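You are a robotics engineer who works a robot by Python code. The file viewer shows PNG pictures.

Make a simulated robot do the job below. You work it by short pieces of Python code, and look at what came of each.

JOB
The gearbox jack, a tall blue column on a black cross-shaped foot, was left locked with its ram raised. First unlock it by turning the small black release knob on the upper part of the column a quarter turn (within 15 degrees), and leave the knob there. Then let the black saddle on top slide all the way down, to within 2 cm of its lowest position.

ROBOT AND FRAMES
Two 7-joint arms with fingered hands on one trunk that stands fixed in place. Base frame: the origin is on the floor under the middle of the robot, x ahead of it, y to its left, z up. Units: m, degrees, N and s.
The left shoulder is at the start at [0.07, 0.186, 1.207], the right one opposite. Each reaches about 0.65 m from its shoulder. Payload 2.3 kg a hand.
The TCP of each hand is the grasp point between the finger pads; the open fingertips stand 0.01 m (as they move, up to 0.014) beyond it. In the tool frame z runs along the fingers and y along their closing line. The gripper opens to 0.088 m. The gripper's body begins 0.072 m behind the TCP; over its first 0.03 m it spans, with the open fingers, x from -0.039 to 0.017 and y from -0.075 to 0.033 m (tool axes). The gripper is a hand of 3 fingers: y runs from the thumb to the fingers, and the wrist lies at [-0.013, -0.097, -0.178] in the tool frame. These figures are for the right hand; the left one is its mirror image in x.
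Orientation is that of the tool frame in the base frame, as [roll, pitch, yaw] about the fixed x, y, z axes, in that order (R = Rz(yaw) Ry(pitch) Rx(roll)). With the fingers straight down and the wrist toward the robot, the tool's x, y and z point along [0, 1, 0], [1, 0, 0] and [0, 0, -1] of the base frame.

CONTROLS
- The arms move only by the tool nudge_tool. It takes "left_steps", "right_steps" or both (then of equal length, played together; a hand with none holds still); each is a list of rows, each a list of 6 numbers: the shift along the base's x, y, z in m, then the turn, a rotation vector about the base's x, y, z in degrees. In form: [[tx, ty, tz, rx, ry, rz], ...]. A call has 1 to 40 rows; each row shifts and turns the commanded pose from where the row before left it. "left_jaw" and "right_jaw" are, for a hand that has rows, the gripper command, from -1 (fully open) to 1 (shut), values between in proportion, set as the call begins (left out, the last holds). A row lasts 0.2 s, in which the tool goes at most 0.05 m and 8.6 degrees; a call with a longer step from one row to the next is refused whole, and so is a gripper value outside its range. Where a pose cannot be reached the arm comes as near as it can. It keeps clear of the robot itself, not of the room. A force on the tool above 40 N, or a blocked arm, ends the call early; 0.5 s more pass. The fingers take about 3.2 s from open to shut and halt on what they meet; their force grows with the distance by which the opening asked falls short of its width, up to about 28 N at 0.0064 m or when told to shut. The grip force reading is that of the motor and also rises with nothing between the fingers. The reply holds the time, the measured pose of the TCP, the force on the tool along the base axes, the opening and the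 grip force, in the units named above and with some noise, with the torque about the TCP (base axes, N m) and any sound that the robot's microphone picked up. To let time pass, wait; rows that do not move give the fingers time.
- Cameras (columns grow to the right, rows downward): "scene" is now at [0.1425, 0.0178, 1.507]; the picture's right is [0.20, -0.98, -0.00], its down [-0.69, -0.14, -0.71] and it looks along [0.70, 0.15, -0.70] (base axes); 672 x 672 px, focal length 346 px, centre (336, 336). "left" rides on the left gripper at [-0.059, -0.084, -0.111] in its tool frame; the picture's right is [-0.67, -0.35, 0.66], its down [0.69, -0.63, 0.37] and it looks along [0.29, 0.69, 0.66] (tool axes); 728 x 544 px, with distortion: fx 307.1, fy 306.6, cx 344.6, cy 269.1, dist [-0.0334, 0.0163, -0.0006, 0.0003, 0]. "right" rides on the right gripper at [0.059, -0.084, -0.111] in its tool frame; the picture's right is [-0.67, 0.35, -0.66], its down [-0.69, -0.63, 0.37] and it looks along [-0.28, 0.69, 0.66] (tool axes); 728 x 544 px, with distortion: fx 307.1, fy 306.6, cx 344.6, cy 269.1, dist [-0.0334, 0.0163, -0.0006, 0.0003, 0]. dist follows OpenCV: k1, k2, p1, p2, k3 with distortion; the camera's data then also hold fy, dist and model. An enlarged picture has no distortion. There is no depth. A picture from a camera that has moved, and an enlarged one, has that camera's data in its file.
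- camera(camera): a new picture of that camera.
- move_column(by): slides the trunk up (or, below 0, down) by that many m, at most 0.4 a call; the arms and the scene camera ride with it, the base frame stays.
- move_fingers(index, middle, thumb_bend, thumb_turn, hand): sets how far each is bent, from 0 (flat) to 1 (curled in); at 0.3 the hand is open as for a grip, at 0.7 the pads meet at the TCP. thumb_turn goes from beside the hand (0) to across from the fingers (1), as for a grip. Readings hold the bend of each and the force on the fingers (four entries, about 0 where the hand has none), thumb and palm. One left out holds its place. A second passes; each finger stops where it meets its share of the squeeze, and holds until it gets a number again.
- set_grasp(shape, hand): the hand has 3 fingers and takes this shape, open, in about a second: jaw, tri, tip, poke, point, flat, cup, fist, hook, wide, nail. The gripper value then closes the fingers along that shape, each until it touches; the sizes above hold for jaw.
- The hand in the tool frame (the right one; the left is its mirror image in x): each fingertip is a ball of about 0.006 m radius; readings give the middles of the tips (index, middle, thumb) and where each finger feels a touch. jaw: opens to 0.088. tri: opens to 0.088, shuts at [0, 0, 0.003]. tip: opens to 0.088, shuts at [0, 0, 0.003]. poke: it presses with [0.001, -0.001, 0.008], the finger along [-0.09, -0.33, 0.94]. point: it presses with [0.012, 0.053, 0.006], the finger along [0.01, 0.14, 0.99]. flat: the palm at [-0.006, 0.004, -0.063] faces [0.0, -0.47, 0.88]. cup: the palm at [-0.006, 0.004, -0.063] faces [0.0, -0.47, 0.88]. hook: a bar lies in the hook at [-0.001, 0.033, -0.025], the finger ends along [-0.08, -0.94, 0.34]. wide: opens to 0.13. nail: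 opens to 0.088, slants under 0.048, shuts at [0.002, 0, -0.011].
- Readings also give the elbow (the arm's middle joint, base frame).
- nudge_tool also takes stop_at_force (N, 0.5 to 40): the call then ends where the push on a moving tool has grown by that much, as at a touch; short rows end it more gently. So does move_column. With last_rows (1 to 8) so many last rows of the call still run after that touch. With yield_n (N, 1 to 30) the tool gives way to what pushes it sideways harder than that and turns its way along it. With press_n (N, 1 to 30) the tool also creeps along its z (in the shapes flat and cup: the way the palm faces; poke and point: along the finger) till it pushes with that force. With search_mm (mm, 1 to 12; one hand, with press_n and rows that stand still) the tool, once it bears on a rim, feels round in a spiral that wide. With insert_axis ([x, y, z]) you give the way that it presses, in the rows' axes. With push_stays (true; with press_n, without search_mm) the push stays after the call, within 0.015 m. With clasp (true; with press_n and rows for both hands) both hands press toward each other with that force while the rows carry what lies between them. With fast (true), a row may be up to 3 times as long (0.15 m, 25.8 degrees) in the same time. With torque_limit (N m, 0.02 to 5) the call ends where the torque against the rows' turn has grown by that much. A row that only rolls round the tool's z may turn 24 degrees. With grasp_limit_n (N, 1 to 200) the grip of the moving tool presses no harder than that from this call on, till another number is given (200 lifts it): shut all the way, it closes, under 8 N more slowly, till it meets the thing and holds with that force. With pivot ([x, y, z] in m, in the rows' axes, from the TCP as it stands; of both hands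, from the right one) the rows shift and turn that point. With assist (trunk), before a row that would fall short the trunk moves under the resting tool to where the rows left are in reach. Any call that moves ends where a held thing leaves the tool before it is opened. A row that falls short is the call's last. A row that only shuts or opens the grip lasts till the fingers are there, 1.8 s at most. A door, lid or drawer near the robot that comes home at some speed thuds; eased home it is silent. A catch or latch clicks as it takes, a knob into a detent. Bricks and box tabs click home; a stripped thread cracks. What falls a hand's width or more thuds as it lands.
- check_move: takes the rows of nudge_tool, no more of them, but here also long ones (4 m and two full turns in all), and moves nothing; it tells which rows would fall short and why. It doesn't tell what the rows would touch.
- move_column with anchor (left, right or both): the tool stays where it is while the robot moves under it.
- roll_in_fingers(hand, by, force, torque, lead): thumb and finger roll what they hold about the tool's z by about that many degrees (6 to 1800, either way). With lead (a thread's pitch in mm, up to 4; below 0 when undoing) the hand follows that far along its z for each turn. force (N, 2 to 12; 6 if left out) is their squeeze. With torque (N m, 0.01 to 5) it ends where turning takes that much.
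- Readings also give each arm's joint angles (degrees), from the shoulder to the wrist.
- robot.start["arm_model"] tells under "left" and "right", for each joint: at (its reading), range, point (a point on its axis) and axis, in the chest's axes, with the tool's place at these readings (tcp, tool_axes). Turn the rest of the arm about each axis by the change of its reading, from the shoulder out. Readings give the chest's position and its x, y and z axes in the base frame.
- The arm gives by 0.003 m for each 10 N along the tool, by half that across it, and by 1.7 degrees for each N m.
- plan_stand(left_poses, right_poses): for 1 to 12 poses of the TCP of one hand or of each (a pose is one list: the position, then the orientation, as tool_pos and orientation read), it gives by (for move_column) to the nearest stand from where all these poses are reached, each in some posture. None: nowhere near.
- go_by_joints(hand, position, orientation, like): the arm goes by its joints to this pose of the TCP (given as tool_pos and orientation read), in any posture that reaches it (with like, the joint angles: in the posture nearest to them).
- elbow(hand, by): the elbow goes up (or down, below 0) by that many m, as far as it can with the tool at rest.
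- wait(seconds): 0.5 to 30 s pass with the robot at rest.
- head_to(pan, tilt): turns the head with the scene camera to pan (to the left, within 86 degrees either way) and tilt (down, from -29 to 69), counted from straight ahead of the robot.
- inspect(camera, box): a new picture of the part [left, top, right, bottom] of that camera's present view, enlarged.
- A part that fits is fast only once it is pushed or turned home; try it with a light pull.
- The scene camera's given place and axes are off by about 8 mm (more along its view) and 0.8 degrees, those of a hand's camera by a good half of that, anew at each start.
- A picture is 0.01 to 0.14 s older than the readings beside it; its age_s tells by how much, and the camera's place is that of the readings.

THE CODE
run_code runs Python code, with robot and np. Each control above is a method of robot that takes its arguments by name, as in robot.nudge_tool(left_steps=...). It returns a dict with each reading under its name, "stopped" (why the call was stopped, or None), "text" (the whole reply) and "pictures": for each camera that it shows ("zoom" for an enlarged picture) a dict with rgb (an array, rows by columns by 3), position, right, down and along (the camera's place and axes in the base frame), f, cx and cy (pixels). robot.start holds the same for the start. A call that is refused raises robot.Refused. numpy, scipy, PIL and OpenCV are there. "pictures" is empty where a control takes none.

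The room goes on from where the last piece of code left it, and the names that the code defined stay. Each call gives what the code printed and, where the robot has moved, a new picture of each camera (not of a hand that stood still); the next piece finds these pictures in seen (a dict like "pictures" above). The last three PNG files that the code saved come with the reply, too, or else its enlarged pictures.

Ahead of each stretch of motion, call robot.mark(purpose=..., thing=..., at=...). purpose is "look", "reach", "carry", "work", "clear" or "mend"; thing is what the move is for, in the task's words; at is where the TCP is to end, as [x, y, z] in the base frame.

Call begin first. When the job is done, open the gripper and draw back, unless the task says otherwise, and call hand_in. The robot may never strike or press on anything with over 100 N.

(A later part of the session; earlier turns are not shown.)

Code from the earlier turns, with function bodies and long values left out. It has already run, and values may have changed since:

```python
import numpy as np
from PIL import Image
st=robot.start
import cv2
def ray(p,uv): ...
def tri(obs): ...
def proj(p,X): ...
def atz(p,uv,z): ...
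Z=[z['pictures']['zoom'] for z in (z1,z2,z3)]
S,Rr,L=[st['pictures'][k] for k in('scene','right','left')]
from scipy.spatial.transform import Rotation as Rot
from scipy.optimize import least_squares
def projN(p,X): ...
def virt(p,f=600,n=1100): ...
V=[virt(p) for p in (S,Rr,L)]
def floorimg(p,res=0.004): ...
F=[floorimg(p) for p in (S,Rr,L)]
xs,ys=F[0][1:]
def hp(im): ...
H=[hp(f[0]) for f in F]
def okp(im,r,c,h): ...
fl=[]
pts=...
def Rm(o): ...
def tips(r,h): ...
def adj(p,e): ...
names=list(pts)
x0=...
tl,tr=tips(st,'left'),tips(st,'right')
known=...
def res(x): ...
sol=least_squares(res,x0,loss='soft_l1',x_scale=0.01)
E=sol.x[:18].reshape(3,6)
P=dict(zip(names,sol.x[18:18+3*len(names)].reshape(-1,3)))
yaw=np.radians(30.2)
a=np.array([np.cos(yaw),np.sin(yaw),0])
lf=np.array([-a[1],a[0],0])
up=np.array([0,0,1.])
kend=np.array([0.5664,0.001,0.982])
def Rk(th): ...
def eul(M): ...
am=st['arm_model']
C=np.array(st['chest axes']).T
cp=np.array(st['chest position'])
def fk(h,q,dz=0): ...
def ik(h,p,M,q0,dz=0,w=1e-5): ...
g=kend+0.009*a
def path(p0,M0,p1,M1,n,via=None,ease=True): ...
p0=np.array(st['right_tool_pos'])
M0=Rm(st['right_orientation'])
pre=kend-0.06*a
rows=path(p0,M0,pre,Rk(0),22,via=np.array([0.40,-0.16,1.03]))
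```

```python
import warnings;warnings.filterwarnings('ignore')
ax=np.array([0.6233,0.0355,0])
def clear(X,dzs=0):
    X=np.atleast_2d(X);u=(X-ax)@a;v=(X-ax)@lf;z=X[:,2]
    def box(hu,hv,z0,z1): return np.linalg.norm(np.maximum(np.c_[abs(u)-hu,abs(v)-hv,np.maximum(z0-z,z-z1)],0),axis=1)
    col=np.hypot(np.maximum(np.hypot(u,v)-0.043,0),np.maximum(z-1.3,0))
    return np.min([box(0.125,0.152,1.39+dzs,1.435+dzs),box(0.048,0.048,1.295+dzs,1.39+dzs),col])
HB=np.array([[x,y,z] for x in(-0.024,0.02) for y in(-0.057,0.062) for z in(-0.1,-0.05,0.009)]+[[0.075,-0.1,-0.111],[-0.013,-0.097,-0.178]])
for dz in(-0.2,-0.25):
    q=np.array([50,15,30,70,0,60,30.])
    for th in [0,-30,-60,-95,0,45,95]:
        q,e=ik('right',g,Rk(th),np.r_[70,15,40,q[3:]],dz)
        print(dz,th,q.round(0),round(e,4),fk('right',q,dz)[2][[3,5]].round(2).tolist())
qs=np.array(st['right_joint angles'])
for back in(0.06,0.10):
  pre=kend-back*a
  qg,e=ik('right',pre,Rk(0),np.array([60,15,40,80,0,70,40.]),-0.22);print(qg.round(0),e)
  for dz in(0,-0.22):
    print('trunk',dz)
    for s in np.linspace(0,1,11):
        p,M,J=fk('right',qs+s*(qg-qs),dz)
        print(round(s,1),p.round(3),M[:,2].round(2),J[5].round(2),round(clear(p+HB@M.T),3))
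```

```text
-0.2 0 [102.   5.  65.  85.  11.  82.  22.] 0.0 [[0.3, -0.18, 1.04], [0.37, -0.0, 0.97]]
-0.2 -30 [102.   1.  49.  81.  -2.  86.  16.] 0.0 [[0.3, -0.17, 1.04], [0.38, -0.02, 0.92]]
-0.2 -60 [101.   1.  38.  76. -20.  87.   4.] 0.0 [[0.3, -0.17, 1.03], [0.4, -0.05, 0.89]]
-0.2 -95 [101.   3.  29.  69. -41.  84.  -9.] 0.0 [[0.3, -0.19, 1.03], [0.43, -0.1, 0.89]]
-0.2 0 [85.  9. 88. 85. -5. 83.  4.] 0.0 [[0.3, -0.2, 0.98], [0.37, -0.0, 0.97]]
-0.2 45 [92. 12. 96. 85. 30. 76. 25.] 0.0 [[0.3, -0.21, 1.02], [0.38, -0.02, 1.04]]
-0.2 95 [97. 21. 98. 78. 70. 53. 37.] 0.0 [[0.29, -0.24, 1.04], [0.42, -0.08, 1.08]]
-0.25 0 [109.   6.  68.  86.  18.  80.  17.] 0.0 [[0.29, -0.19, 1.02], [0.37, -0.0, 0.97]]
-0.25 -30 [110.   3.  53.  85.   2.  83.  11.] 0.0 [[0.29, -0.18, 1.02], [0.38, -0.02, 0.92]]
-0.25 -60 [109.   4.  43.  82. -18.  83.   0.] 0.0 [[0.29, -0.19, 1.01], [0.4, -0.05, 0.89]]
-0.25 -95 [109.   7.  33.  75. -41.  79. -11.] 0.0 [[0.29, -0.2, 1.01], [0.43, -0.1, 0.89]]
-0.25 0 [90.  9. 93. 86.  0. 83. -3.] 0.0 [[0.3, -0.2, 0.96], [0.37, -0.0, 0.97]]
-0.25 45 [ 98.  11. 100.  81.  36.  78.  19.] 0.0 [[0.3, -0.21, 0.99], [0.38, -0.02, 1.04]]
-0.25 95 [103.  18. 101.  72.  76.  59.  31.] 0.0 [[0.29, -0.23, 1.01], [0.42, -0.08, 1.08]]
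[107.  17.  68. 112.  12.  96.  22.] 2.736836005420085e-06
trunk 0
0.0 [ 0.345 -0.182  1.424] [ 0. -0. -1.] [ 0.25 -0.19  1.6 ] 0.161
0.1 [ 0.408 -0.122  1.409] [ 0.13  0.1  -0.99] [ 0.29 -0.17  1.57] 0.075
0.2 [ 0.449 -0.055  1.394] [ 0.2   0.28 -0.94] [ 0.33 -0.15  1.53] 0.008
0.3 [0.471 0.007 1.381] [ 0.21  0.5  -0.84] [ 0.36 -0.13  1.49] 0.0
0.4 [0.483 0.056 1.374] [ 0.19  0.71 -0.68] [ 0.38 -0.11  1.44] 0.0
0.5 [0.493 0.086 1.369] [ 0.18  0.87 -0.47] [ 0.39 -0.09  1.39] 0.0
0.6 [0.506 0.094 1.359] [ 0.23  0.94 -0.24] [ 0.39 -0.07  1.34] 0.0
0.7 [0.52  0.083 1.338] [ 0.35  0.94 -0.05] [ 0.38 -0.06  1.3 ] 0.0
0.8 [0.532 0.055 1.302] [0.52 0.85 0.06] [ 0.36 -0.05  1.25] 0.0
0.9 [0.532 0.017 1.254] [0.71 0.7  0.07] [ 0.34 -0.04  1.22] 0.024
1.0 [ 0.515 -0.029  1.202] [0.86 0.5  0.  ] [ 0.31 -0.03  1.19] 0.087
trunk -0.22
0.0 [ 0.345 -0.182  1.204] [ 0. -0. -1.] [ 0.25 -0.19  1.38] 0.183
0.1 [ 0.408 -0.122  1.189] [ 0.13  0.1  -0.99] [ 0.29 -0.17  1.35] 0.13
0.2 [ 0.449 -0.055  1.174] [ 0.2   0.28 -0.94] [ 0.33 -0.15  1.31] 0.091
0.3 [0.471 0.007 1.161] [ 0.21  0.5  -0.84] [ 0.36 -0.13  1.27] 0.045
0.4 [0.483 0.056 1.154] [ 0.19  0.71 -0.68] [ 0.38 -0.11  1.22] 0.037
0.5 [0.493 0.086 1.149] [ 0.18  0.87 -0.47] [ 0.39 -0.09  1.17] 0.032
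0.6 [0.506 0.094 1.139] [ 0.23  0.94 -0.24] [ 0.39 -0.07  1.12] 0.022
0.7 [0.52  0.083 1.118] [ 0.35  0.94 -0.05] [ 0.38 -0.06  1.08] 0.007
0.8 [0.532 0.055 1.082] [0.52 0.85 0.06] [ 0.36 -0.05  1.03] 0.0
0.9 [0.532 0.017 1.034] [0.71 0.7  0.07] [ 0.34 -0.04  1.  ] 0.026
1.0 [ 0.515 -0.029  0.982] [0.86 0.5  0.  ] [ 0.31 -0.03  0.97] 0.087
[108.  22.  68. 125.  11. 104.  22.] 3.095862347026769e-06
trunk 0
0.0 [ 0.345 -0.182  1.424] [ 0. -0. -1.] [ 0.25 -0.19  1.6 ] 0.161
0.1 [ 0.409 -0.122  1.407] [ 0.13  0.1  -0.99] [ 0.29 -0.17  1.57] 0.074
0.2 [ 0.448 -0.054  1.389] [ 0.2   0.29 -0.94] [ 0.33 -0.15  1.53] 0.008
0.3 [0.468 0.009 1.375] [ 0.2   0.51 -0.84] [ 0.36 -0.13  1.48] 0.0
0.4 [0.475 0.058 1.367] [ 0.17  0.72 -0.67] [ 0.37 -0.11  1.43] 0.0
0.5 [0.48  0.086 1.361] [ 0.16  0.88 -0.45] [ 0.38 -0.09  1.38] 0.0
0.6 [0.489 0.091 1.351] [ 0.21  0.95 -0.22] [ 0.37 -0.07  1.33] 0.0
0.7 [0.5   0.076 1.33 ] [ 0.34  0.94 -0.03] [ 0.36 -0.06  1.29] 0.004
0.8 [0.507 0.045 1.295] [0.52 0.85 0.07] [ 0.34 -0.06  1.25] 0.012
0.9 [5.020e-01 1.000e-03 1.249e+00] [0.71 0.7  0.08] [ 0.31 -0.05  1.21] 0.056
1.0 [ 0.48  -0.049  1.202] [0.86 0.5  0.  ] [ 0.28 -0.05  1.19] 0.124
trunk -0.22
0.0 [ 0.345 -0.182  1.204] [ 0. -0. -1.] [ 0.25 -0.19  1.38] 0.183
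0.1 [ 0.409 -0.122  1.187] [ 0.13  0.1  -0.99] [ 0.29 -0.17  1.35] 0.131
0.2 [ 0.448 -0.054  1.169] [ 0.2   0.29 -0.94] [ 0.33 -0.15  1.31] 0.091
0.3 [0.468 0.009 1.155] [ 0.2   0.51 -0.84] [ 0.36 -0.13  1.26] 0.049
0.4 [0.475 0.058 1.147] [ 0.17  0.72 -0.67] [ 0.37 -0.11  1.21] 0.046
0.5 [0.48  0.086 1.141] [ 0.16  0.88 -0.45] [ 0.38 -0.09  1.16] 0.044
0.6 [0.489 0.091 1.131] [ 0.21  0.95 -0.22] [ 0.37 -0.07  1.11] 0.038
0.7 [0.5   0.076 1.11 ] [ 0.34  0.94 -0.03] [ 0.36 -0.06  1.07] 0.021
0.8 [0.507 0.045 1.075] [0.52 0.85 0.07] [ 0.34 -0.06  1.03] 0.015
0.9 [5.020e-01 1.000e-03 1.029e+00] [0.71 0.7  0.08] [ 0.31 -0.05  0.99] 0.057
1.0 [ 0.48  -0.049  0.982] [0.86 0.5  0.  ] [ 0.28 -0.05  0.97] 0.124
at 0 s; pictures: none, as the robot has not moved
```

```python
W=np.array([-0.013,-0.097,-0.178])
def poses_w(p0,M0,p1,M1,n,bul=np.zeros(3),rb=np.zeros(3)):
    w0=p0+M0@W;w1=p1+M1@W
    rv=Rot.from_matrix(M1@M0.T).as_rotvec()
    s=np.linspace(0,1,n+1);s=0.5*s+0.5*(3*s**2-2*s**3);out=[]
    for t in s:
        M=Rot.from_rotvec(np.radians(rb)*4*t*(1-t)).as_matrix()@Rot.from_rotvec(rv*t).as_matrix()@M0
        out.append((w0+(w1-w0)*t+4*t*(1-t)*np.array(bul)-M@W,M))
    return out
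def torows(ps): return [[*map(float,b[0]-c[0]),*map(float,Rot.from_matrix(b[1]@c[1].T).as_rotvec(degrees=True))] for c,b in zip(ps[:-1],ps[1:])]
DZ=0.2
pre=kend-0.07*a+DZ*up
for bul,rb in [([0,0,0],[0,0,0]),([0.03,-0.03,0],[0,0,0]),([0.0,-0.04,0],[0,-15,-15]),([0.02,-0.06,0],[0,0,0]),([0.02,-0.06,0],[0,0,20])]:
    ps=poses_w(p0,M0,pre,Rk(0),22,bul,rb)
    print(bul,rb,'clear',round(min(clear(p+HB@M.T) for p,M in ps),3))
    q=qs.copy()
    for i,(p,M) in enumerate(ps):
        q,e=ik('right',p,M,q)
        if i%4==2:print('  ',i,p.round(2),q.round(0),round(e,4))
    rows=torows(ps)
    for th in(-95,95):
        print(robot.check_move(right_steps=rows+[[*(0.079*a),0,0,0],[0,0,0,*(a*th)]])['text'].split('\n')[0])
```

```text
[0, 0, 0] [0, 0, 0] clear 0.073
   2 [ 0.36 -0.16  1.4 ] [167.  22.  58.  53. -52. -97.  29.] 0.0
   6 [ 0.4  -0.12  1.36] [169.  30.  54.  85. -57. -71.  62.] 0.0
   10 [ 0.44 -0.07  1.3 ] [170.  27.  44. 109. -80. -42. 111.] 0.0
   14 [ 0.48 -0.04  1.26] [ 149.   25.   52.  120. -130.  -58.  172.] 0.0
   18 [ 0.5  -0.03  1.21] [ 101.   28.   86.  120. -164.  -92.  172.] 0.006
   22 [ 0.51 -0.03  1.18] [  93.   24.   94.  115. -164.  -97.  172.] 0.0508
right hand would fall short: row 18, 19, 20, 21, 22, 23, 24 (row 18: joint 5, 7 at its end (1 is at the shoulder); short by 0.004 m and 2.0 degrees; another posture of the arm reaches the last pose; with assist the robot looks for a place from which the rows are in reach)
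right hand would fall short: row 18, 19, 20, 21, 22, 23, 24 (row 18: joint 5, 7 at its end (1 is at the shoulder); short by 0.004 m and 2.0 degrees; another posture of the arm reaches the last pose; with assist the robot looks for a place from which the rows are in reach)
[0.03, -0.03, 0] [0, 0, 0] clear 0.066
   2 [ 0.37 -0.17  1.4 ] [165.  22.  57.  51. -52. -98.  27.] 0.0
   6 [ 0.42 -0.14  1.36] [166.  32.  53.  80. -58. -70.  56.] 0.0
   10 [ 0.47 -0.1   1.3 ] [165.  31.  42. 102. -80. -41. 102.] 0.0
   14 [ 0.5  -0.07  1.26] [ 148.   29.   48.  116. -133.  -51.  168.] 0.0
   18 [ 0.51 -0.05  1.21] [ 102.   31.   85.  118. -164.  -87.  172.] 0.006
   22 [ 0.51 -0.03  1.18] [  93.   24.   94.  115. -164.  -97.  172.] 0.0508
right hand would fall short: row 18, 19, 20, 21, 22, 23, 24 (row 18: joint 5, 7 at its end (1 is at the shoulder); short by 0.005 m and 2.0 degrees; another posture of the arm reaches the last pose; with assist the robot looks for a place from which the rows are in reach)
right hand would fall short: row 18, 19, 20, 21, 22, 23, 24 (row 18: joint 5, 7 at its end (1 is at the shoulder); short by 0.005 m and 2.0 degrees; another posture of the arm reaches the last pose; with assist the robot looks for a place from which the rows are in reach)
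[0.0, -0.04, 0] [0, -15, -15] clear 0.066
   2 [ 0.37 -0.18  1.41] [167.  23.  56.  53. -54. -95.  30.] 0.0
   6 [ 0.43 -0.17  1.38] [170.  35.  53.  86. -72. -69.  68.] 0.0
   10 [ 0.47 -0.16  1.35] [ 167.   39.   47.  110. -108.  -56.  124.] 0.0
   14 [ 0.49 -0.12  1.3 ] [ 148.   36.   52.  124. -143.  -73.  172.] 0.0
   18 [ 0.5  -0.08  1.24] [ 105.   33.   85.  122. -164.  -97.  172.] 0.017
   22 [ 0.51 -0.03  1.18] [  93.   24.   94.  115. -164.  -97.  172.] 0.0508
right hand would fall short: row 17, 18, 19, 20, 21, 22, 23, 24 (row 17: joint 5, 7 at its end (1 is at the shoulder); short by 0.007 m and 1.0 degrees; another posture of the arm reaches the last pose; with assist the robot looks for a place from which the rows are in reach)
right hand would fall short: row 17, 18, 19, 20, 21, 22, 23, 24 (row 17: joint 5, 7 at its end (1 is at the shoulder); short by 0.007 m and 1.0 degrees; another posture of the arm reaches the last pose; with assist the robot looks for a place from which the rows are in reach)
[0.02, -0.06, 0] [0, 0, 0] clear 0.082
   2 [ 0.37 -0.18  1.4 ] [166.  23.  57.  52. -52. -98.  27.] 0.0
   6 [ 0.41 -0.16  1.36] [167.  36.  53.  82. -58. -72.  54.] 0.0
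   10 [ 0.46 -0.13  1.3 ] [167.  39.  42. 106. -82. -44.  97.] 0.0
   14 [ 0.49 -0.09  1.26] [ 148.   38.   49.  120. -135.  -51.  163.] 0.0
   18 [ 0.51 -0.06  1.21] [ 102.   35.   84.  121. -164.  -86.  172.] 0.006
   22 [ 0.51 -0.03  1.18] [  93.   24.   94.  115. -164.  -97.  172.] 0.0508
right hand would fall short: row 18, 19, 20, 21, 22, 23, 24 (row 18: joint 5, 7 at its end (1 is at the shoulder); short by 0.005 m and 2.0 degrees; another posture of the arm reaches the last pose; with assist the robot looks for a place from which the rows are in reach)
right hand would fall short: row 18, 19, 20, 21, 22, 23, 24 (row 18: joint 5, 7 at its end (1 is at the shoulder); short by 0.005 m and 2.0 degrees; another posture of the arm reaches the last pose; with assist the robot looks for a place from which the rows are in reach)
[0.02, -0.06, 0] [0, 0, 20] clear 0.07
   2 [ 0.36 -0.17  1.4 ] [165.  23.  59.  52. -51. -97.  24.] 0.0
   6 [ 0.4  -0.13  1.36] [164.  37.  58.  82. -52. -70.  43.] 0.0
   10 [ 0.43 -0.08  1.3 ] [162.  42.  49. 106. -67. -37.  75.] 0.0
   14 [ 0.47 -0.04  1.26] [ 141.   42.   58.  120. -135.  -40.  152.] 0.0
   18 [ 0.5  -0.03  1.21] [ 103.   34.   83.  121. -164.  -77.  172.] 0.0064
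   22 [ 0.51 -0.03  1.18] [  93.   24.   94.  115. -164.  -97.  172.] 0.0508
right hand would fall short: row 18, 19, 20, 21, 22, 23, 24 (row 18: joint 5, 7 at its end (1 is at the shoulder); short by 0.006 m and 3.0 degrees; another posture of the arm reaches the last pose; with assist the robot looks for a place from which the rows are in reach)
right hand would fall short: row 18, 19, 20, 21, 22, 23, 24 (row 18: joint 5, 7 at its end (1 is at the shoulder); short by 0.006 m and 3.0 degrees; another posture of the arm reaches the last pose; with assist the robot looks for a place from which the rows are in reach)
at 0 s; pictures: scene
```

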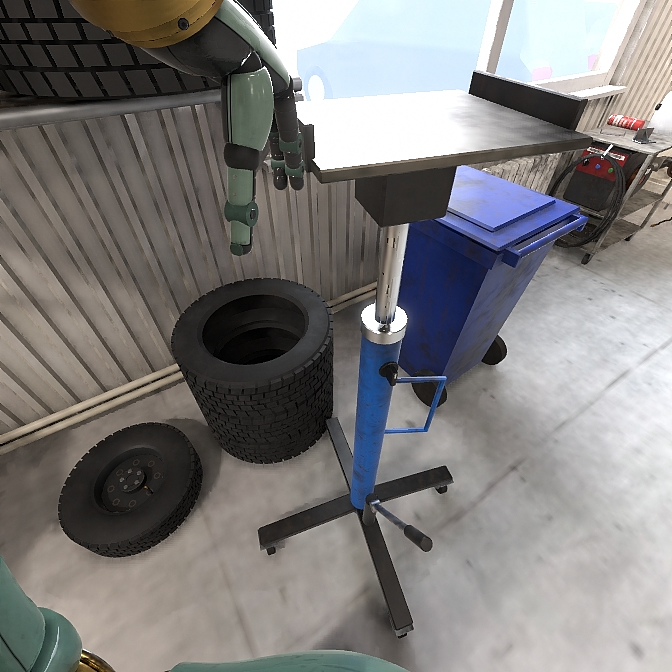

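```python
import time
def skew(v): return np.array([[0,-v[2],v[1]],[v[2],0,-v[0]],[-v[1],v[0],0]])
def fkN(h,Q,dz=0):
    m=am[h];Q=np.atleast_2d(Q);n=len(Q);M=np.tile(np.eye(3),(n,1,1));t=np.zeros((n,3));J=[]
    for i in range(7):
        p=np.array(m['point'][i]);J.append(M@p+t);k=np.array(m['axis'][i]);K=skew(k/np.linalg.norm(k))
        an=np.radians(Q[:,i]-m['at'][i])[:,None,None]
        Ri=np.eye(3)+np.sin(an)*K+(1-np.cos(an))*(K@K)
        t=np.einsum('nij,nj->ni',M,p-Ri@p)+t;M=M@Ri
    o=cp+[0,0,dz]
    return (M@np.array(m['tcp'])+t)@C.T+o,C@M@np.array(m['tool_axes']).T,np.stack(J,1)@C.T+o
def clearN(X):
    u=(X-ax)@a;v=(X-ax)@lf;z=X[...,2]
    def box(hu,hv,z0,z1): return np.linalg.norm(np.maximum(np.stack([abs(u)-hu,abs(v)-hv,np.maximum(z0-z,z-z1)],-1),0),axis=-1)
    col=np.hypot(np.maximum(np.hypot(u,v)-0.043,0),np.maximum(z-1.3,0))
    return np.minimum(box(0.125,0.152,1.39,1.435),col)
n=24;s=np.linspace(0,1,n+1)[:,None]
qg,e=ik('right',pre,Rk(0),np.array([70,15,60,100,0,90,20.]));print(qg.round(0))
rg=np.array(am['right']['range'])
def Qof(x,s=s):
    c1,c2,qe=x.reshape(3,7)
    return (1-s)**3*qs+3*s*(1-s)**2*c1+3*s**2*(1-s)*c2+s**3*qe
def cost(x):
    Q=Qof(x);p,M,J=fkN('right',Q)
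    X=p[:,None]+np.einsum('nij,kj->nki',M,HB)
    return np.concatenate([np.diff(Q,axis=0).ravel()*0.001,np.diff(p,axis=0).ravel()*1.0,np.diff(M,axis=0).ravel()*0.1,
      np.maximum(0.07-clearN(X),0).ravel()*2,np.maximum(X[:12,:,1]+0.03,0).ravel(),(p[-1]-pre)*20,(M[-1]-Rk(0)).ravel()*5,
      np.maximum(Q-rg[:,1]+5,0).ravel()*0.01,np.maximum(rg[:,0]+10-Q,0).ravel()*0.01,[(J[-1,3,2]-1.21)*0.5]])
so=least_squares(cost,np.r_[qs+(qg-qs)/3+[0,20,0,0,0,0,0],qs+2*(qg-qs)/3+[0,30,0,0,0,0,0],qg],max_nfev=200)
se=0.6*s+0.4*(3*s**2-2*s**3)
Q=Qof(so.x,se);p,M,J=fkN('right',Q)
for i in range(0,n+1,2):print(i,Q[i].round(0),p[i].round(3),M[i][:,2].round(2),J[i,3].round(2),round(clear(p[i]+HB@M[i].T),3))
ps=[(p[i]+(1-s[i])*(p0-p[0])+s[i]*(pre-p[-1]),M[i]) for i in range(n+1)];ps[0]=(p0,M0);ps[-1]=(pre,Rk(0))
rows=torows(ps);A=np.array(rows);print(np.linalg.norm(A[:,:3],axis=1).max(),np.linalg.norm(A[:,3:],axis=1).max(),np.linalg.norm(A[:,:3],axis=1).sum(),np.linalg.norm(A[:,3:],axis=1).sum())
for th in(-95,95):
    r=robot.check_move(right_steps=rows+[[*(0.079*a),0,0,0],[0,0,0,*(a*th)]]);print(r['text'],r.keys())
```

```text
[ 94.  21.  76. 114.   1. 100.  13.]
0 [ 165.   16.   58.   36.  -53. -108.   16.] [ 0.345 -0.182  1.424] [ 0. -0. -1.] [ 0.14 -0.23  1.42] 0.161
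2 [ 165.   19.   54.   42.  -47. -102.   19.] [ 0.361 -0.177  1.413] [ 0.01  0.1  -1.  ] [ 0.14 -0.24  1.42] 0.144
4 [165.  24.  49.  50. -40. -92.  23.] [ 0.381 -0.169  1.397] [ 0.01  0.22 -0.98] [ 0.14 -0.26  1.41] 0.123
6 [165.  28.  43.  60. -32. -79.  26.] [ 0.403 -0.158  1.375] [ 0.01  0.37 -0.93] [ 0.14 -0.28  1.4 ] 0.099
8 [165.  33.  38.  72. -25. -63.  29.] [ 0.425 -0.14   1.347] [ 0.02  0.54 -0.84] [ 0.14 -0.3   1.39] 0.08
10 [164.  38.  33.  85. -19. -44.  30.] [ 0.445 -0.119  1.317] [ 0.05  0.7  -0.71] [ 0.14 -0.32  1.38] 0.07
12 [161.  41.  30.  98. -13. -23.  30.] [ 0.463 -0.099  1.289] [ 0.13  0.82 -0.56] [ 0.15 -0.33  1.37] 0.073
14 [156.  42.  30. 109.  -8.   0.  29.] [ 0.479 -0.084  1.265] [ 0.25  0.87 -0.42] [ 0.16 -0.33  1.36] 0.083
16 [148.  41.  33. 116.  -4.  23.  27.] [ 0.493 -0.075  1.244] [ 0.4   0.86 -0.3 ] [ 0.18 -0.33  1.35] 0.08
18 [137.  38.  39. 121.  -1.  46.  24.] [ 0.504 -0.067  1.228] [ 0.55  0.81 -0.21] [ 0.21 -0.31  1.33] 0.082
20 [125.  33.  49. 121.   1.  67.  22.] [ 0.51  -0.054  1.215] [ 0.67  0.73 -0.12] [ 0.25 -0.29  1.31] 0.086
22 [111.  26.  60. 119.   3.  85.  20.] [ 0.51  -0.041  1.202] [ 0.77  0.63 -0.04] [ 0.27 -0.27  1.27] 0.092
24 [ 99.  20.  71. 114.   4. 100.  18.] [ 0.506 -0.034  1.182] [ 0.86  0.5  -0.  ] [ 0.29 -0.24  1.23] 0.096
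0.02064522078787502 6.1414597482240385 0.3377997989112711 122.07346151476955
every row is in reach
right fingertips at the last pose, as now bent (base frame): [[0.568, 0.014, 1.231], [0.576, 0.003, 1.233], [0.575, 0.002, 1.132]] dict_keys(['stopped', 'text', 'every row is in reach', 'right fingertips at the last pose, as now bent (base frame)', 'pictures'])
every row is in reach
right fingertips at the last pose, as now bent (base frame): [[0.573, 0.006, 1.133], [0.567, 0.019, 1.133], [0.575, 0.002, 1.232]] dict_keys(['stopped', 'text', 'every row is in reach', 'right fingertips at the last pose, as now bent (base frame)', 'pictures'])
at 0 s; pictures: scene
```

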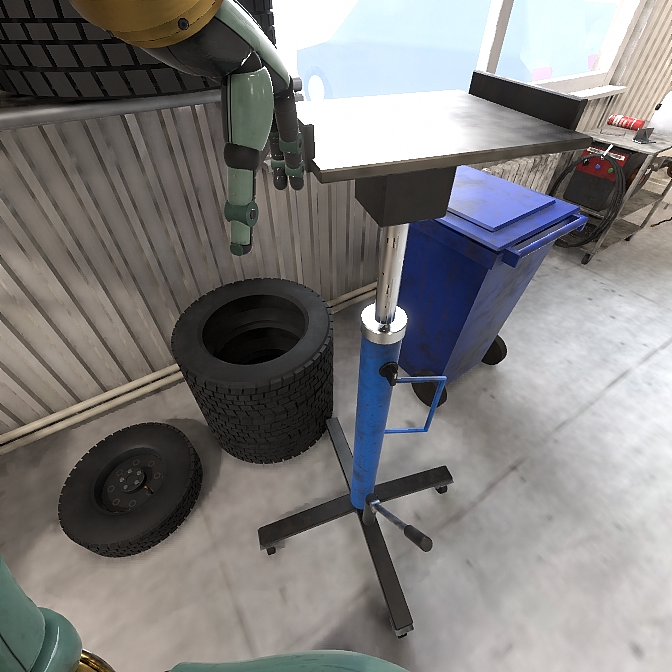

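```python
def show(r):
    print('stopped:',r['stopped']);print(r['text'])
pl=np.array(st['left_tool_pos']);Ml=Rm(st['left_orientation'])
lrows=path(pl,Ml,np.array([0.32,0.21,1.40]),Ml,len(rows))
c=robot.check_move(right_steps=rows,left_steps=lrows);print(c['text'])
if 'every row is in reach' in c['text']:
    robot.mark(purpose='reach',thing='release knob',at=[float(v) for v in g])
    r=robot.nudge_tool(right_steps=rows,left_steps=lrows,right_jaw=-0.1);show(r)
```

```text
every row is in reach
left fingertips at the last pose, as now bent (base frame): [[0.366, 0.205, 1.397], [0.367, 0.219, 1.396], [0.267, 0.21, 1.398]]
right fingertips at the last pose, as now bent (base frame): [[0.529, -0.076, 1.187], [0.531, -0.076, 1.173], [0.479, 0.01, 1.182]]
stopped: None
t: 6.0
left_tool_pos: [0.3179, 0.2111, 1.3988]
left_orientation: [-179.8, 0.0, 90.0]
left_ft_force: [0.1, 0.2, -0.3]
left_torque: [-0.02, 0.01, 0.03]
left_opening: 0.0874
left_grasp_force: 0.0
left_shape: jaw
left_bend: [0.3, 0.3, 0.3, 0.97]
left_finger forces: [0.0, 0.1, 0.1, 0.1, 0.1, 0.1]
left_fingertips: [[-0.0044, 0.0498, 0.0016], [0.0092, 0.0506, 0.0029], [-0.0008, -0.0492, 0.0006]]
left_joint angles: [165.8, 34.4, 75.9, 62.9, 114.7, 111.7, -150.8]
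left_elbow: [0.1252, 0.2955, 1.4036]
right_tool_pos: [0.5029, -0.0337, 1.1832]
right_orientation: [108.4, -89.8, 101.6]
right_ft_force: [0.3, -0.8, 0.1]
right_torque: [0.01, 0.03, -0.02]
right_opening: 0.047
right_grasp_force: 0.0
right_shape: jaw
right_bend: [0.48, 0.48, 0.5, 1.0]
right_finger forces: [0.0, 0.0, 0.0, 0.1, 0.0, 0.1]
right_fingertips: [[0.0058, 0.0304, 0.0021], [-0.0088, 0.0308, 0.003], [0.0001, -0.0316, 0.0025]]
right_joint angles: [135.7, -10.4, 32.4, 116.5, 36.1, 83.1, 65.6]
right_elbow: [0.238, -0.1333, 1.3511]
left joints allow a turn about the tool's z of: [20.0, -20.0]
right joints allow a turn about the tool's z of: [230.0, -10.0]
trunk travel left (down, up): [-0.765, 0.075]
chest position: [0.005, 0.0023, 1.2071]
chest axes: [[1.0, 0.0, -0.0038], [0.0, 1.0, -0.0018], [0.0038, 0.0018, 1.0]]
head pan, tilt: [11.8, 44.5]
at 6 s; pictures: scene, right, left
```

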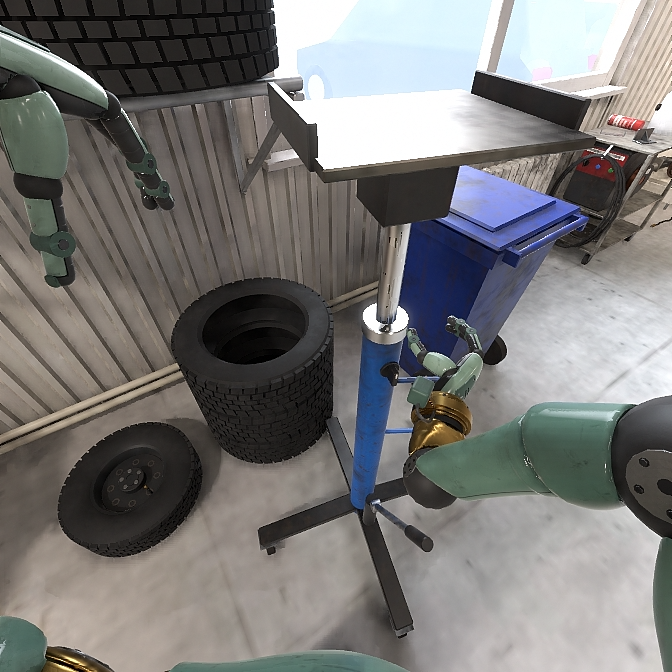

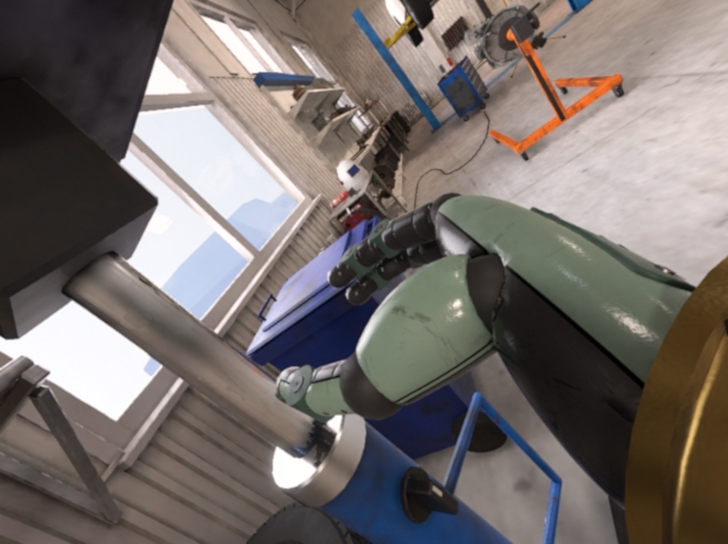

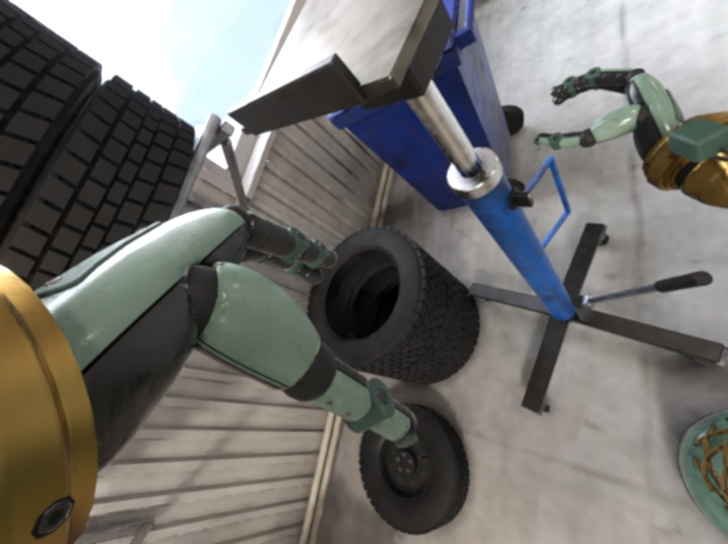

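```python
seen1=dict(seen);r1=r
zr1=robot.inspect(camera='right',box=[365,445,495,543])['pictures']['zoom']
zl1=robot.inspect(camera='left',box=[450,145,580,243])['pictures']['zoom']
def over(p,k,name,pts_):
    im=p['rgb'].copy()
    im=(255*(im/255.)**0.6).astype(np.uint8)
    for X in pts_:
        uv=projN(adj(p,E[k]),X)[0];print(name,uv.round(1),projN(p,X)[0].round(1));cv2.drawMarker(im,tuple(int(round(v)) for v in uv),(255,0,0),cv2.MARKER_CROSS,8,1)
    Image.fromarray(im).save(name)
KP=[P['mark'],P['btop'],P['bbot'],P['disc']]
over(zr1,1,'a.png',KP);over(zl1,2,'b.png',KP)
for th in(-95,95):
    print(robot.check_move(right_steps=[[*(0.079*a),0,0,0],[0,0,0,*(a*th)]])['text'])
```

```text
a.png [402.3 307.9] [407.5 233.9]
a.png [360.2 282.8] [367.5 209.7]
a.png [513.  405.8] [512.9 328. ]
a.png [304.1 319.7] [312.1 248.1]
b.png [443.4 282.3] [449.6 288.5]
b.png [433. 269.] [439.3 275.1]
b.png [463.7 330.7] [469.4 337.2]
b.png [369.2 296.7] [375.  302.6]
every row is in reach
right fingertips at the last pose, as now bent (base frame): [[0.57, 0.014, 1.212], [0.577, 0.002, 1.213], [0.575, 0.004, 1.151]]
every row is in reach
right fingertips at the last pose, as now bent (base frame): [[0.575, 0.005, 1.152], [0.568, 0.017, 1.153], [0.575, 0.004, 1.213]]
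at 6 s; pictures: scene, a.png, b.png
```

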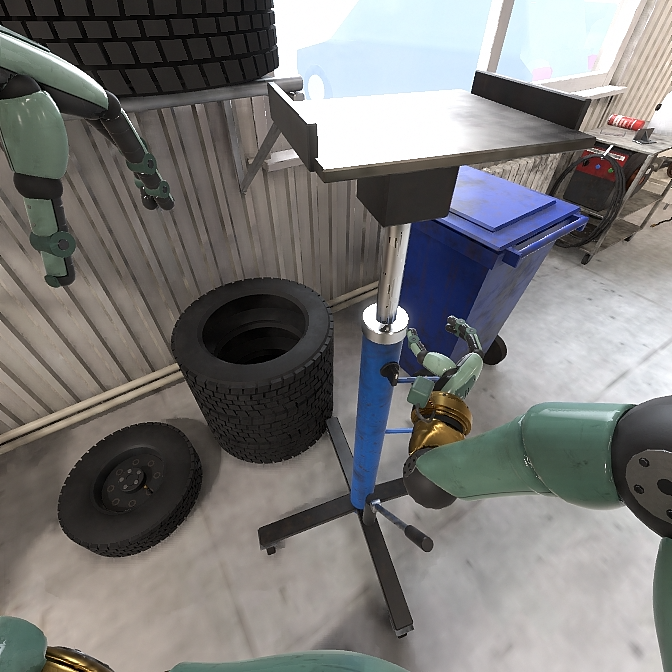

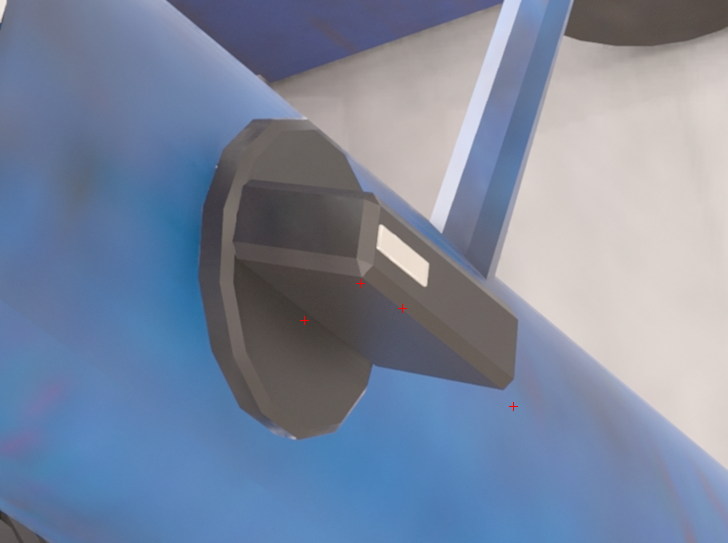

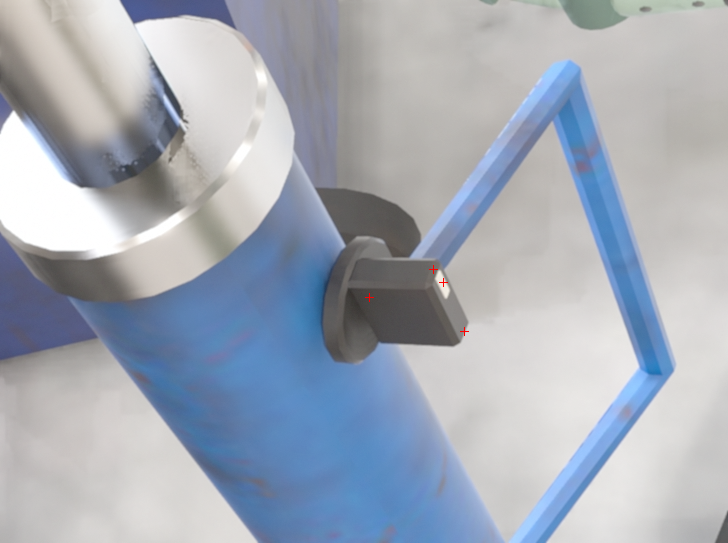

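```python
robot.mark(purpose='reach',thing='release knob',at=[float(v) for v in g])
r=robot.move_column(by=-0.2);show(r)
```

```text
stopped: None
t: 9.0
left_tool_pos: [0.3178, 0.2108, 1.1994]
left_orientation: [-179.8, 0.1, 90.0]
left_ft_force: [-0.1, -0.5, 0.6]
left_torque: [0.01, -0.02, -0.04]
left_opening: 0.0874
left_grasp_force: 0.0
left_shape: jaw
left_bend: [0.3, 0.3, 0.3, 0.97]
left_finger forces: [0.0, 0.1, 0.0, 0.0, 0.0, 0.1]
left_fingertips: [[-0.0044, 0.0498, 0.0016], [0.0092, 0.0506, 0.0029], [-0.0008, -0.0492, 0.0006]]
left_joint angles: [166.1, 34.4, 75.2, 62.9, 115.2, 111.4, -150.9]
left_elbow: [0.1236, 0.2984, 1.2026]
right_tool_pos: [0.5015, -0.0346, 0.9839]
right_orientation: [108.4, -89.8, 101.6]
right_ft_force: [0.8, -0.1, -1.4]
right_torque: [0.02, 0.02, 0.03]
right_opening: 0.047
right_grasp_force: 0.1
right_shape: jaw
right_bend: [0.48, 0.48, 0.5, 1.0]
right_finger forces: [0.0, 0.0, 0.0, 0.1, 0.0, 0.1]
right_fingertips: [[0.0058, 0.0304, 0.0021], [-0.0088, 0.0308, 0.003], [0.0001, -0.0316, 0.0025]]
right_joint angles: [135.7, -10.3, 32.3, 116.3, 36.1, 82.9, 65.6]
right_elbow: [0.2415, -0.131, 1.1532]
trunk travel left (down, up): [-0.565, 0.275]
chest position: [0.0032, 0.0016, 1.0077]
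chest axes: [[1.0, 0.0, -0.0037], [0.0, 1.0, -0.0016], [0.0037, 0.0016, 1.0]]
head pan, tilt: [11.8, 44.5]
at 9 s; pictures: scene, right, left
```

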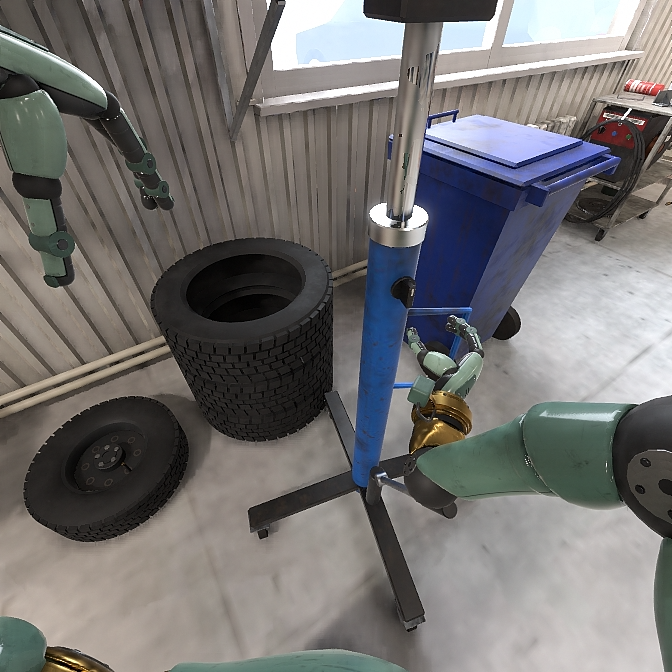

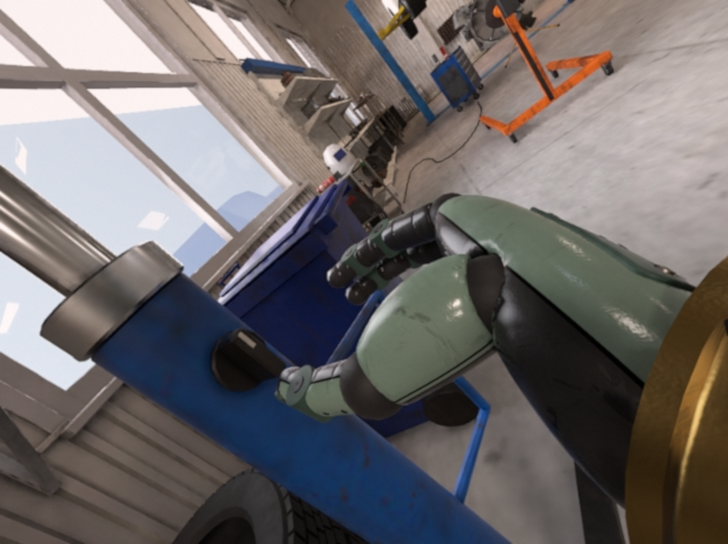

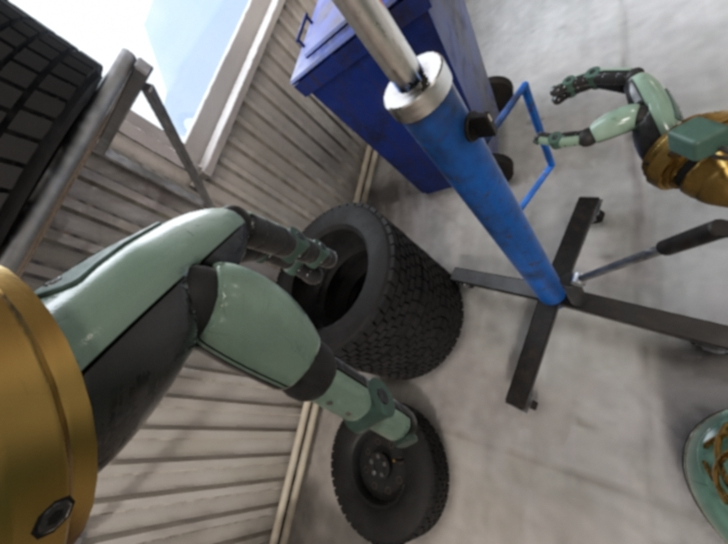

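```python
seen2=dict(seen);r2=r
zr2=robot.inspect(camera='right',box=[195,250,395,400])['pictures']['zoom']
zl2=robot.inspect(camera='left',box=[450,60,590,165])['pictures']['zoom']
zs2=robot.inspect(camera='scene',box=[370,255,482,367])['pictures']['zoom']
tp=list(tips(r2,'right'))
def over0(p,name,pts_,gam=0.6):
    im=(255*(p['rgb']/255.)**gam).astype(np.uint8)
    for X in pts_:
        uv=projN(p,X)[0];print(name,uv.round(1));cv2.drawMarker(im,tuple(int(round(v)) for v in uv),(255,0,0),cv2.MARKER_CROSS,8,1)
    Image.fromarray(im).save(name)
over0(zr2,'a.png',KP[:1]+tp);over0(zl2,'b.png',KP[:1]+tp);over0(zs2,'c.png',KP[:1]+tp)
```

```text
a.png [225.6 321.6]
a.png [552.4  89.1]
a.png [610.9 151.9]
a.png [400.6 464.6]
b.png [216.3 308.9]
b.png [578.  158.7]
b.png [585.5 205.2]
b.png [488.4 412. ]
c.png [225.3 222.4]
c.png [476.8 389.8]
c.png [462.  433.5]
c.png [226.5 466.2]
at 9 s; pictures: a.png, b.png, c.png
```

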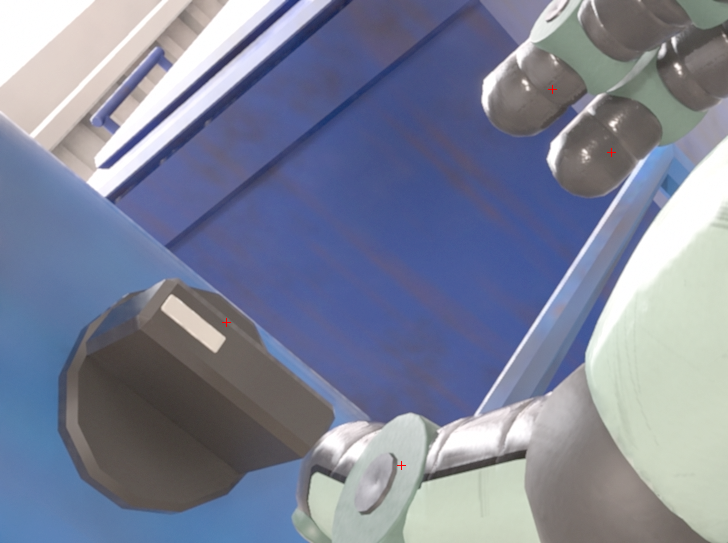

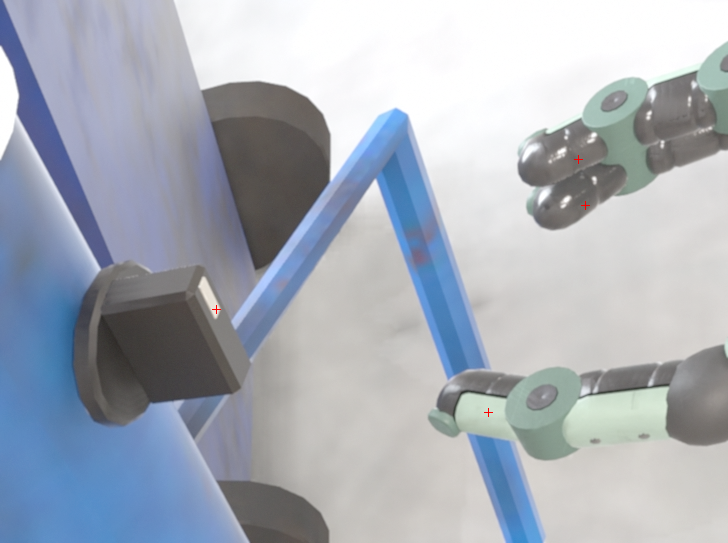

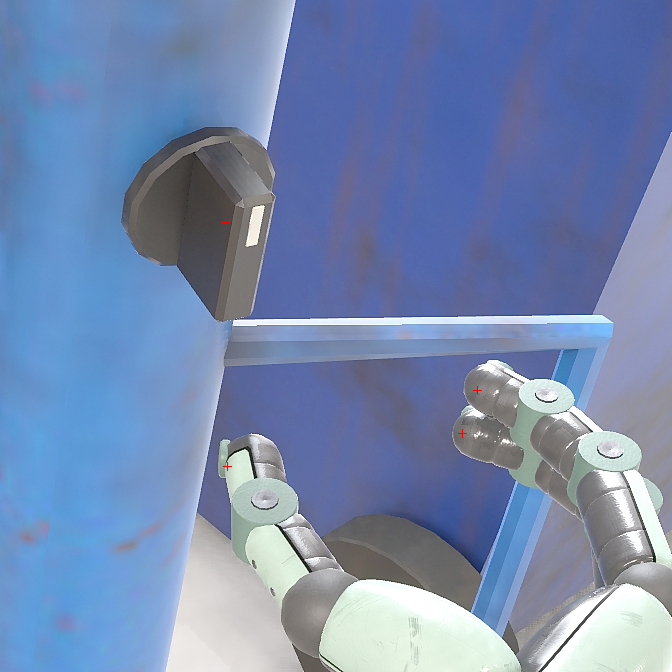

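```python
def adj(p,e):
    B=np.stack([p['right'],p['down'],p['along']],1)
    q=dict(p);M=Rot.from_rotvec(B@e[3:]).as_matrix();q['position']=p['position']+B@e[:3]
    for k in('right','down','along'):q[k]=M@p[k]
    return q
pts2={k:list(v) for k,v in pts.items()}
pts2['mark']+=[(1,zr1,(403,256)),(2,zl1,(443,283)),(1,zr2,(193.5,324)),(2,zl2,(208.5,298)),(0,zs2,(254.5,226))]
pts2['btop']+=[(1,zr1,(377,234)),(1,zr2,(166,297)),(2,zl2,(200,281)),(0,zs2,(258,204))]
pts2['bbot']+=[(1,zr1,(516,348)),(1,zr2,(318,432)),(2,zl2,(245,373)),(0,zs2,(238,317))]
pts2['disc']+=[(1,zr1,(305,284)),(1,zr2,(170,397)),(0,zs2,(202,202))]
pts2['h1']+=[(2,zl1,(567,72)),(2,zl2,(396,124)),(0,zs2,(595,331))]
pts2['h2']+=[(2,zl1,(660,366))]
Mr2=Rm(r2['right_orientation'])
kn2=[(1,zr2,(520,97),0),(1,zr2,(588,157),1),(2,zl2,(542,162),0),(2,zl2,(555,205),1),(0,zs2,(488,387),0),(0,zs2,(475,435),1),(2,zl2,(466,398),2),(0,zs2,(252,458),2),(1,zr2,(352,478),2)]
x0=np.r_[np.zeros(18),sol.x[18:],0.003]
def res2(x):
    E=x[:18].reshape(3,6);P=dict(zip(names,x[18:18+3*len(names)].reshape(-1,3)));G=x[18+3*len(names):-1].reshape(-1,2)
    r=[E[0,:3]/0.006,E[0,3:]/0.01,E[1:,:3].ravel()/0.003,E[1:,3:].ravel()/0.006]
    for n in names:
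        for k,p,uv in pts2[n]:
            d=np.linalg.norm(P[n]-p['position']);r.append((projN(adj(p,E[k]),P[n])[0]-uv)/p['f']/np.hypot(0.002,0.001/d))
    for g_,ob in zip(G,fl):
        for k,p,uv in ob: r.append((projN(adj(p,E[k]),[*g_,0])[0]-uv)/p['f']/0.004)
    for k,p,uv,i in kn2:
        X=tp[i]+x[-1]*Mr2[:,2];d=np.linalg.norm(X-p['position']);r.append((projN(adj(p,E[k]),X)[0]-uv)/p['f']*d/0.0012)
    r.append([x[-1]/0.003,(P['sadR'][2]-P['sadL'][2])/0.001,(P['blockR'][2]-P['blockL'][2])/0.001,(P['footR'][2]-P['footL'][2])/0.002,(P['footF'][2]-P['footL'][2])/0.002])
    r.append((P['h1']-P['h2'])[:2]/0.001);r.append((P['btop']-P['bbot'])[:2]/0.001)
    return np.concatenate(r)
sol2=least_squares(res2,x0,loss='soft_l1',x_scale=0.01,max_nfev=40)
E=sol2.x[:18].reshape(3,6);P=dict(zip(names,sol2.x[18:18+3*len(names)].reshape(-1,3)))
print(sol2.cost,len(sol2.fun),sol2.x[-1]);print(E[:,:3].round(4),np.degrees(E[:,3:]).round(2))
tcp=np.array(r2['right_tool_pos']);Bk=np.stack([a,lf,up])
for n in names:print(n,P[n].round(4),(Bk@(P[n]-tcp)).round(4))
for u,v in(('sadL','sadR'),('footL','footR'),('collar','h1')):
    d=P[v]-P[u];print(np.degrees(np.arctan2(d[0],-d[1])))
print(Mr2.round(3))
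```

```text
47.985723881449054 291 0.002992984331679287
[[-0.0034 -0.005  -0.0046]
 [-0.0007  0.0007  0.0053]
 [-0.0008  0.0029 -0.0058]] [[-0.66 -0.44 -0.52]
 [ 0.04  0.87 -0.2 ]
 [-0.17  0.1   0.11]]
mark [5.624e-01 4.000e-04 9.946e-01] [ 0.0703 -0.0004  0.0107]
disc [0.5833 0.0138 0.9839] [ 0.0951  0.0007 -0.    ]
collar [0.6178 0.0376 1.0876] [0.1369 0.0039 0.1037]
btop [5.6300e-01 4.0000e-04 1.0013e+00] [ 0.0708 -0.0007  0.0174]
bbot [5.628e-01 5.000e-04 9.648e-01] [ 0.0706 -0.0006 -0.0191]
h1 [ 0.6489 -0.1081  0.9087] [ 0.0905 -0.1377 -0.0752]
h2 [ 0.6491 -0.1082  0.6895] [ 0.0905 -0.1378 -0.2944]
sadR [ 0.5836 -0.1499  1.4034] [ 0.013  -0.1409  0.4195]
sadL [0.4386 0.1007 1.4033] [0.0137 0.1486 0.4194]
lipfar [ 0.7807 -0.0358  1.4286] [ 0.2407 -0.1415  0.4447]
blockR [ 0.5966 -0.0254  1.3003] [ 0.0868 -0.0398  0.3164]
blockL [0.552  0.0538 1.3   ] [0.0881 0.051  0.3161]
lid [ 1.2773 -0.2564  0.9506] [ 0.559  -0.5819 -0.0333]
footR [ 0.8445 -0.2827  0.1315] [ 0.1717 -0.387  -0.8524]
footL [0.4577 0.3811 0.1315] [ 0.1713  0.3813 -0.8524]
footF [0.9726 0.2004 0.1315] [ 0.5253 -0.0339 -0.8524]
sill [ 3.9259 -1.5171  0.9464] [ 2.2139 -3.0039 -0.0375]
30.05465317078724
30.230176001454478
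12.056604253336822
[[-0.001  0.5    0.866]
 [ 0.003 -0.866  0.5  ]
 [ 1.     0.003 -0.001]]
at 9 s; pictures: none, as the robot has not moved
```

```python
kend=np.array([0.5628,0.0007,0.9834]);g=kend+0.008*a
robot.mark(purpose='reach',thing='release knob',at=[float(v) for v in g])
r=robot.nudge_tool(right_steps=path(tcp,Mr2,g,Rk(0),8),right_jaw=0.3);show(r)
r3=r;print((Bk@(np.array(r['right_tool_pos'])-kend)).round(4))
for nm,cam,bx in(('a.png','right',[215,255,415,405]),('b.png','left',[440,70,580,175]),('c.png','scene',[360,245,472,357])):
    over0(robot.inspect(camera=cam,box=bx)['pictures']['zoom'],nm,[])
```

```text
stopped: None
t: 11.1
left_tool_pos: [0.3183, 0.211, 1.1989]
left_orientation: [-179.8, 0.0, 90.0]
left_ft_force: [0.2, 0.5, 0.5]
left_torque: [0.02, 0.03, 0.0]
left_opening: 0.0874
left_grasp_force: 0.0
left_shape: jaw
left_bend: [0.3, 0.3, 0.3, 0.97]
left_finger forces: [0.1, 0.0, 0.1, 0.0, 0.1, 0.0]
left_fingertips: [[-0.0044, 0.0498, 0.0016], [0.0092, 0.0506, 0.0029], [-0.0008, -0.0492, 0.0006]]
left_joint angles: [166.2, 34.3, 75.2, 62.9, 115.2, 111.5, -150.8]
left_elbow: [0.1258, 0.2971, 1.199]
right_tool_pos: [0.5718, 0.0065, 0.9823]
right_orientation: [-80.5, -89.7, -69.0]
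right_ft_force: [0.3, -1.3, -0.2]
right_torque: [0.01, -0.01, -0.03]
right_opening: 0.0297
right_grasp_force: 0.1
right_shape: jaw
right_bend: [0.56, 0.56, 0.57, 1.0]
right_finger forces: [0.0, 0.0, 0.0, 0.1, 0.0, 0.1]
right_fingertips: [[0.005, 0.0207, 0.0029], [-0.009, 0.0211, 0.0022], [-0.0001, -0.0216, 0.0033]]
right_joint angles: [122.3, -10.8, 36.2, 87.9, 33.8, 72.8, 49.5]
right_elbow: [0.2676, -0.1309, 1.1118]
right joints allow a turn about the tool's z of: [240.0, -160.0]
trunk travel left (down, up): [-0.565, 0.275]
chest position: [0.0051, 0.0018, 1.0075]
chest axes: [[1.0, 0.0, -0.0044], [0.0, 1.0, -0.0019], [0.0044, 0.0019, 1.0]]
head pan, tilt: [11.8, 44.5]
[ 0.0107  0.0005 -0.0011]
at 11 s; pictures: scene, right, a.png, b.png, c.png
```

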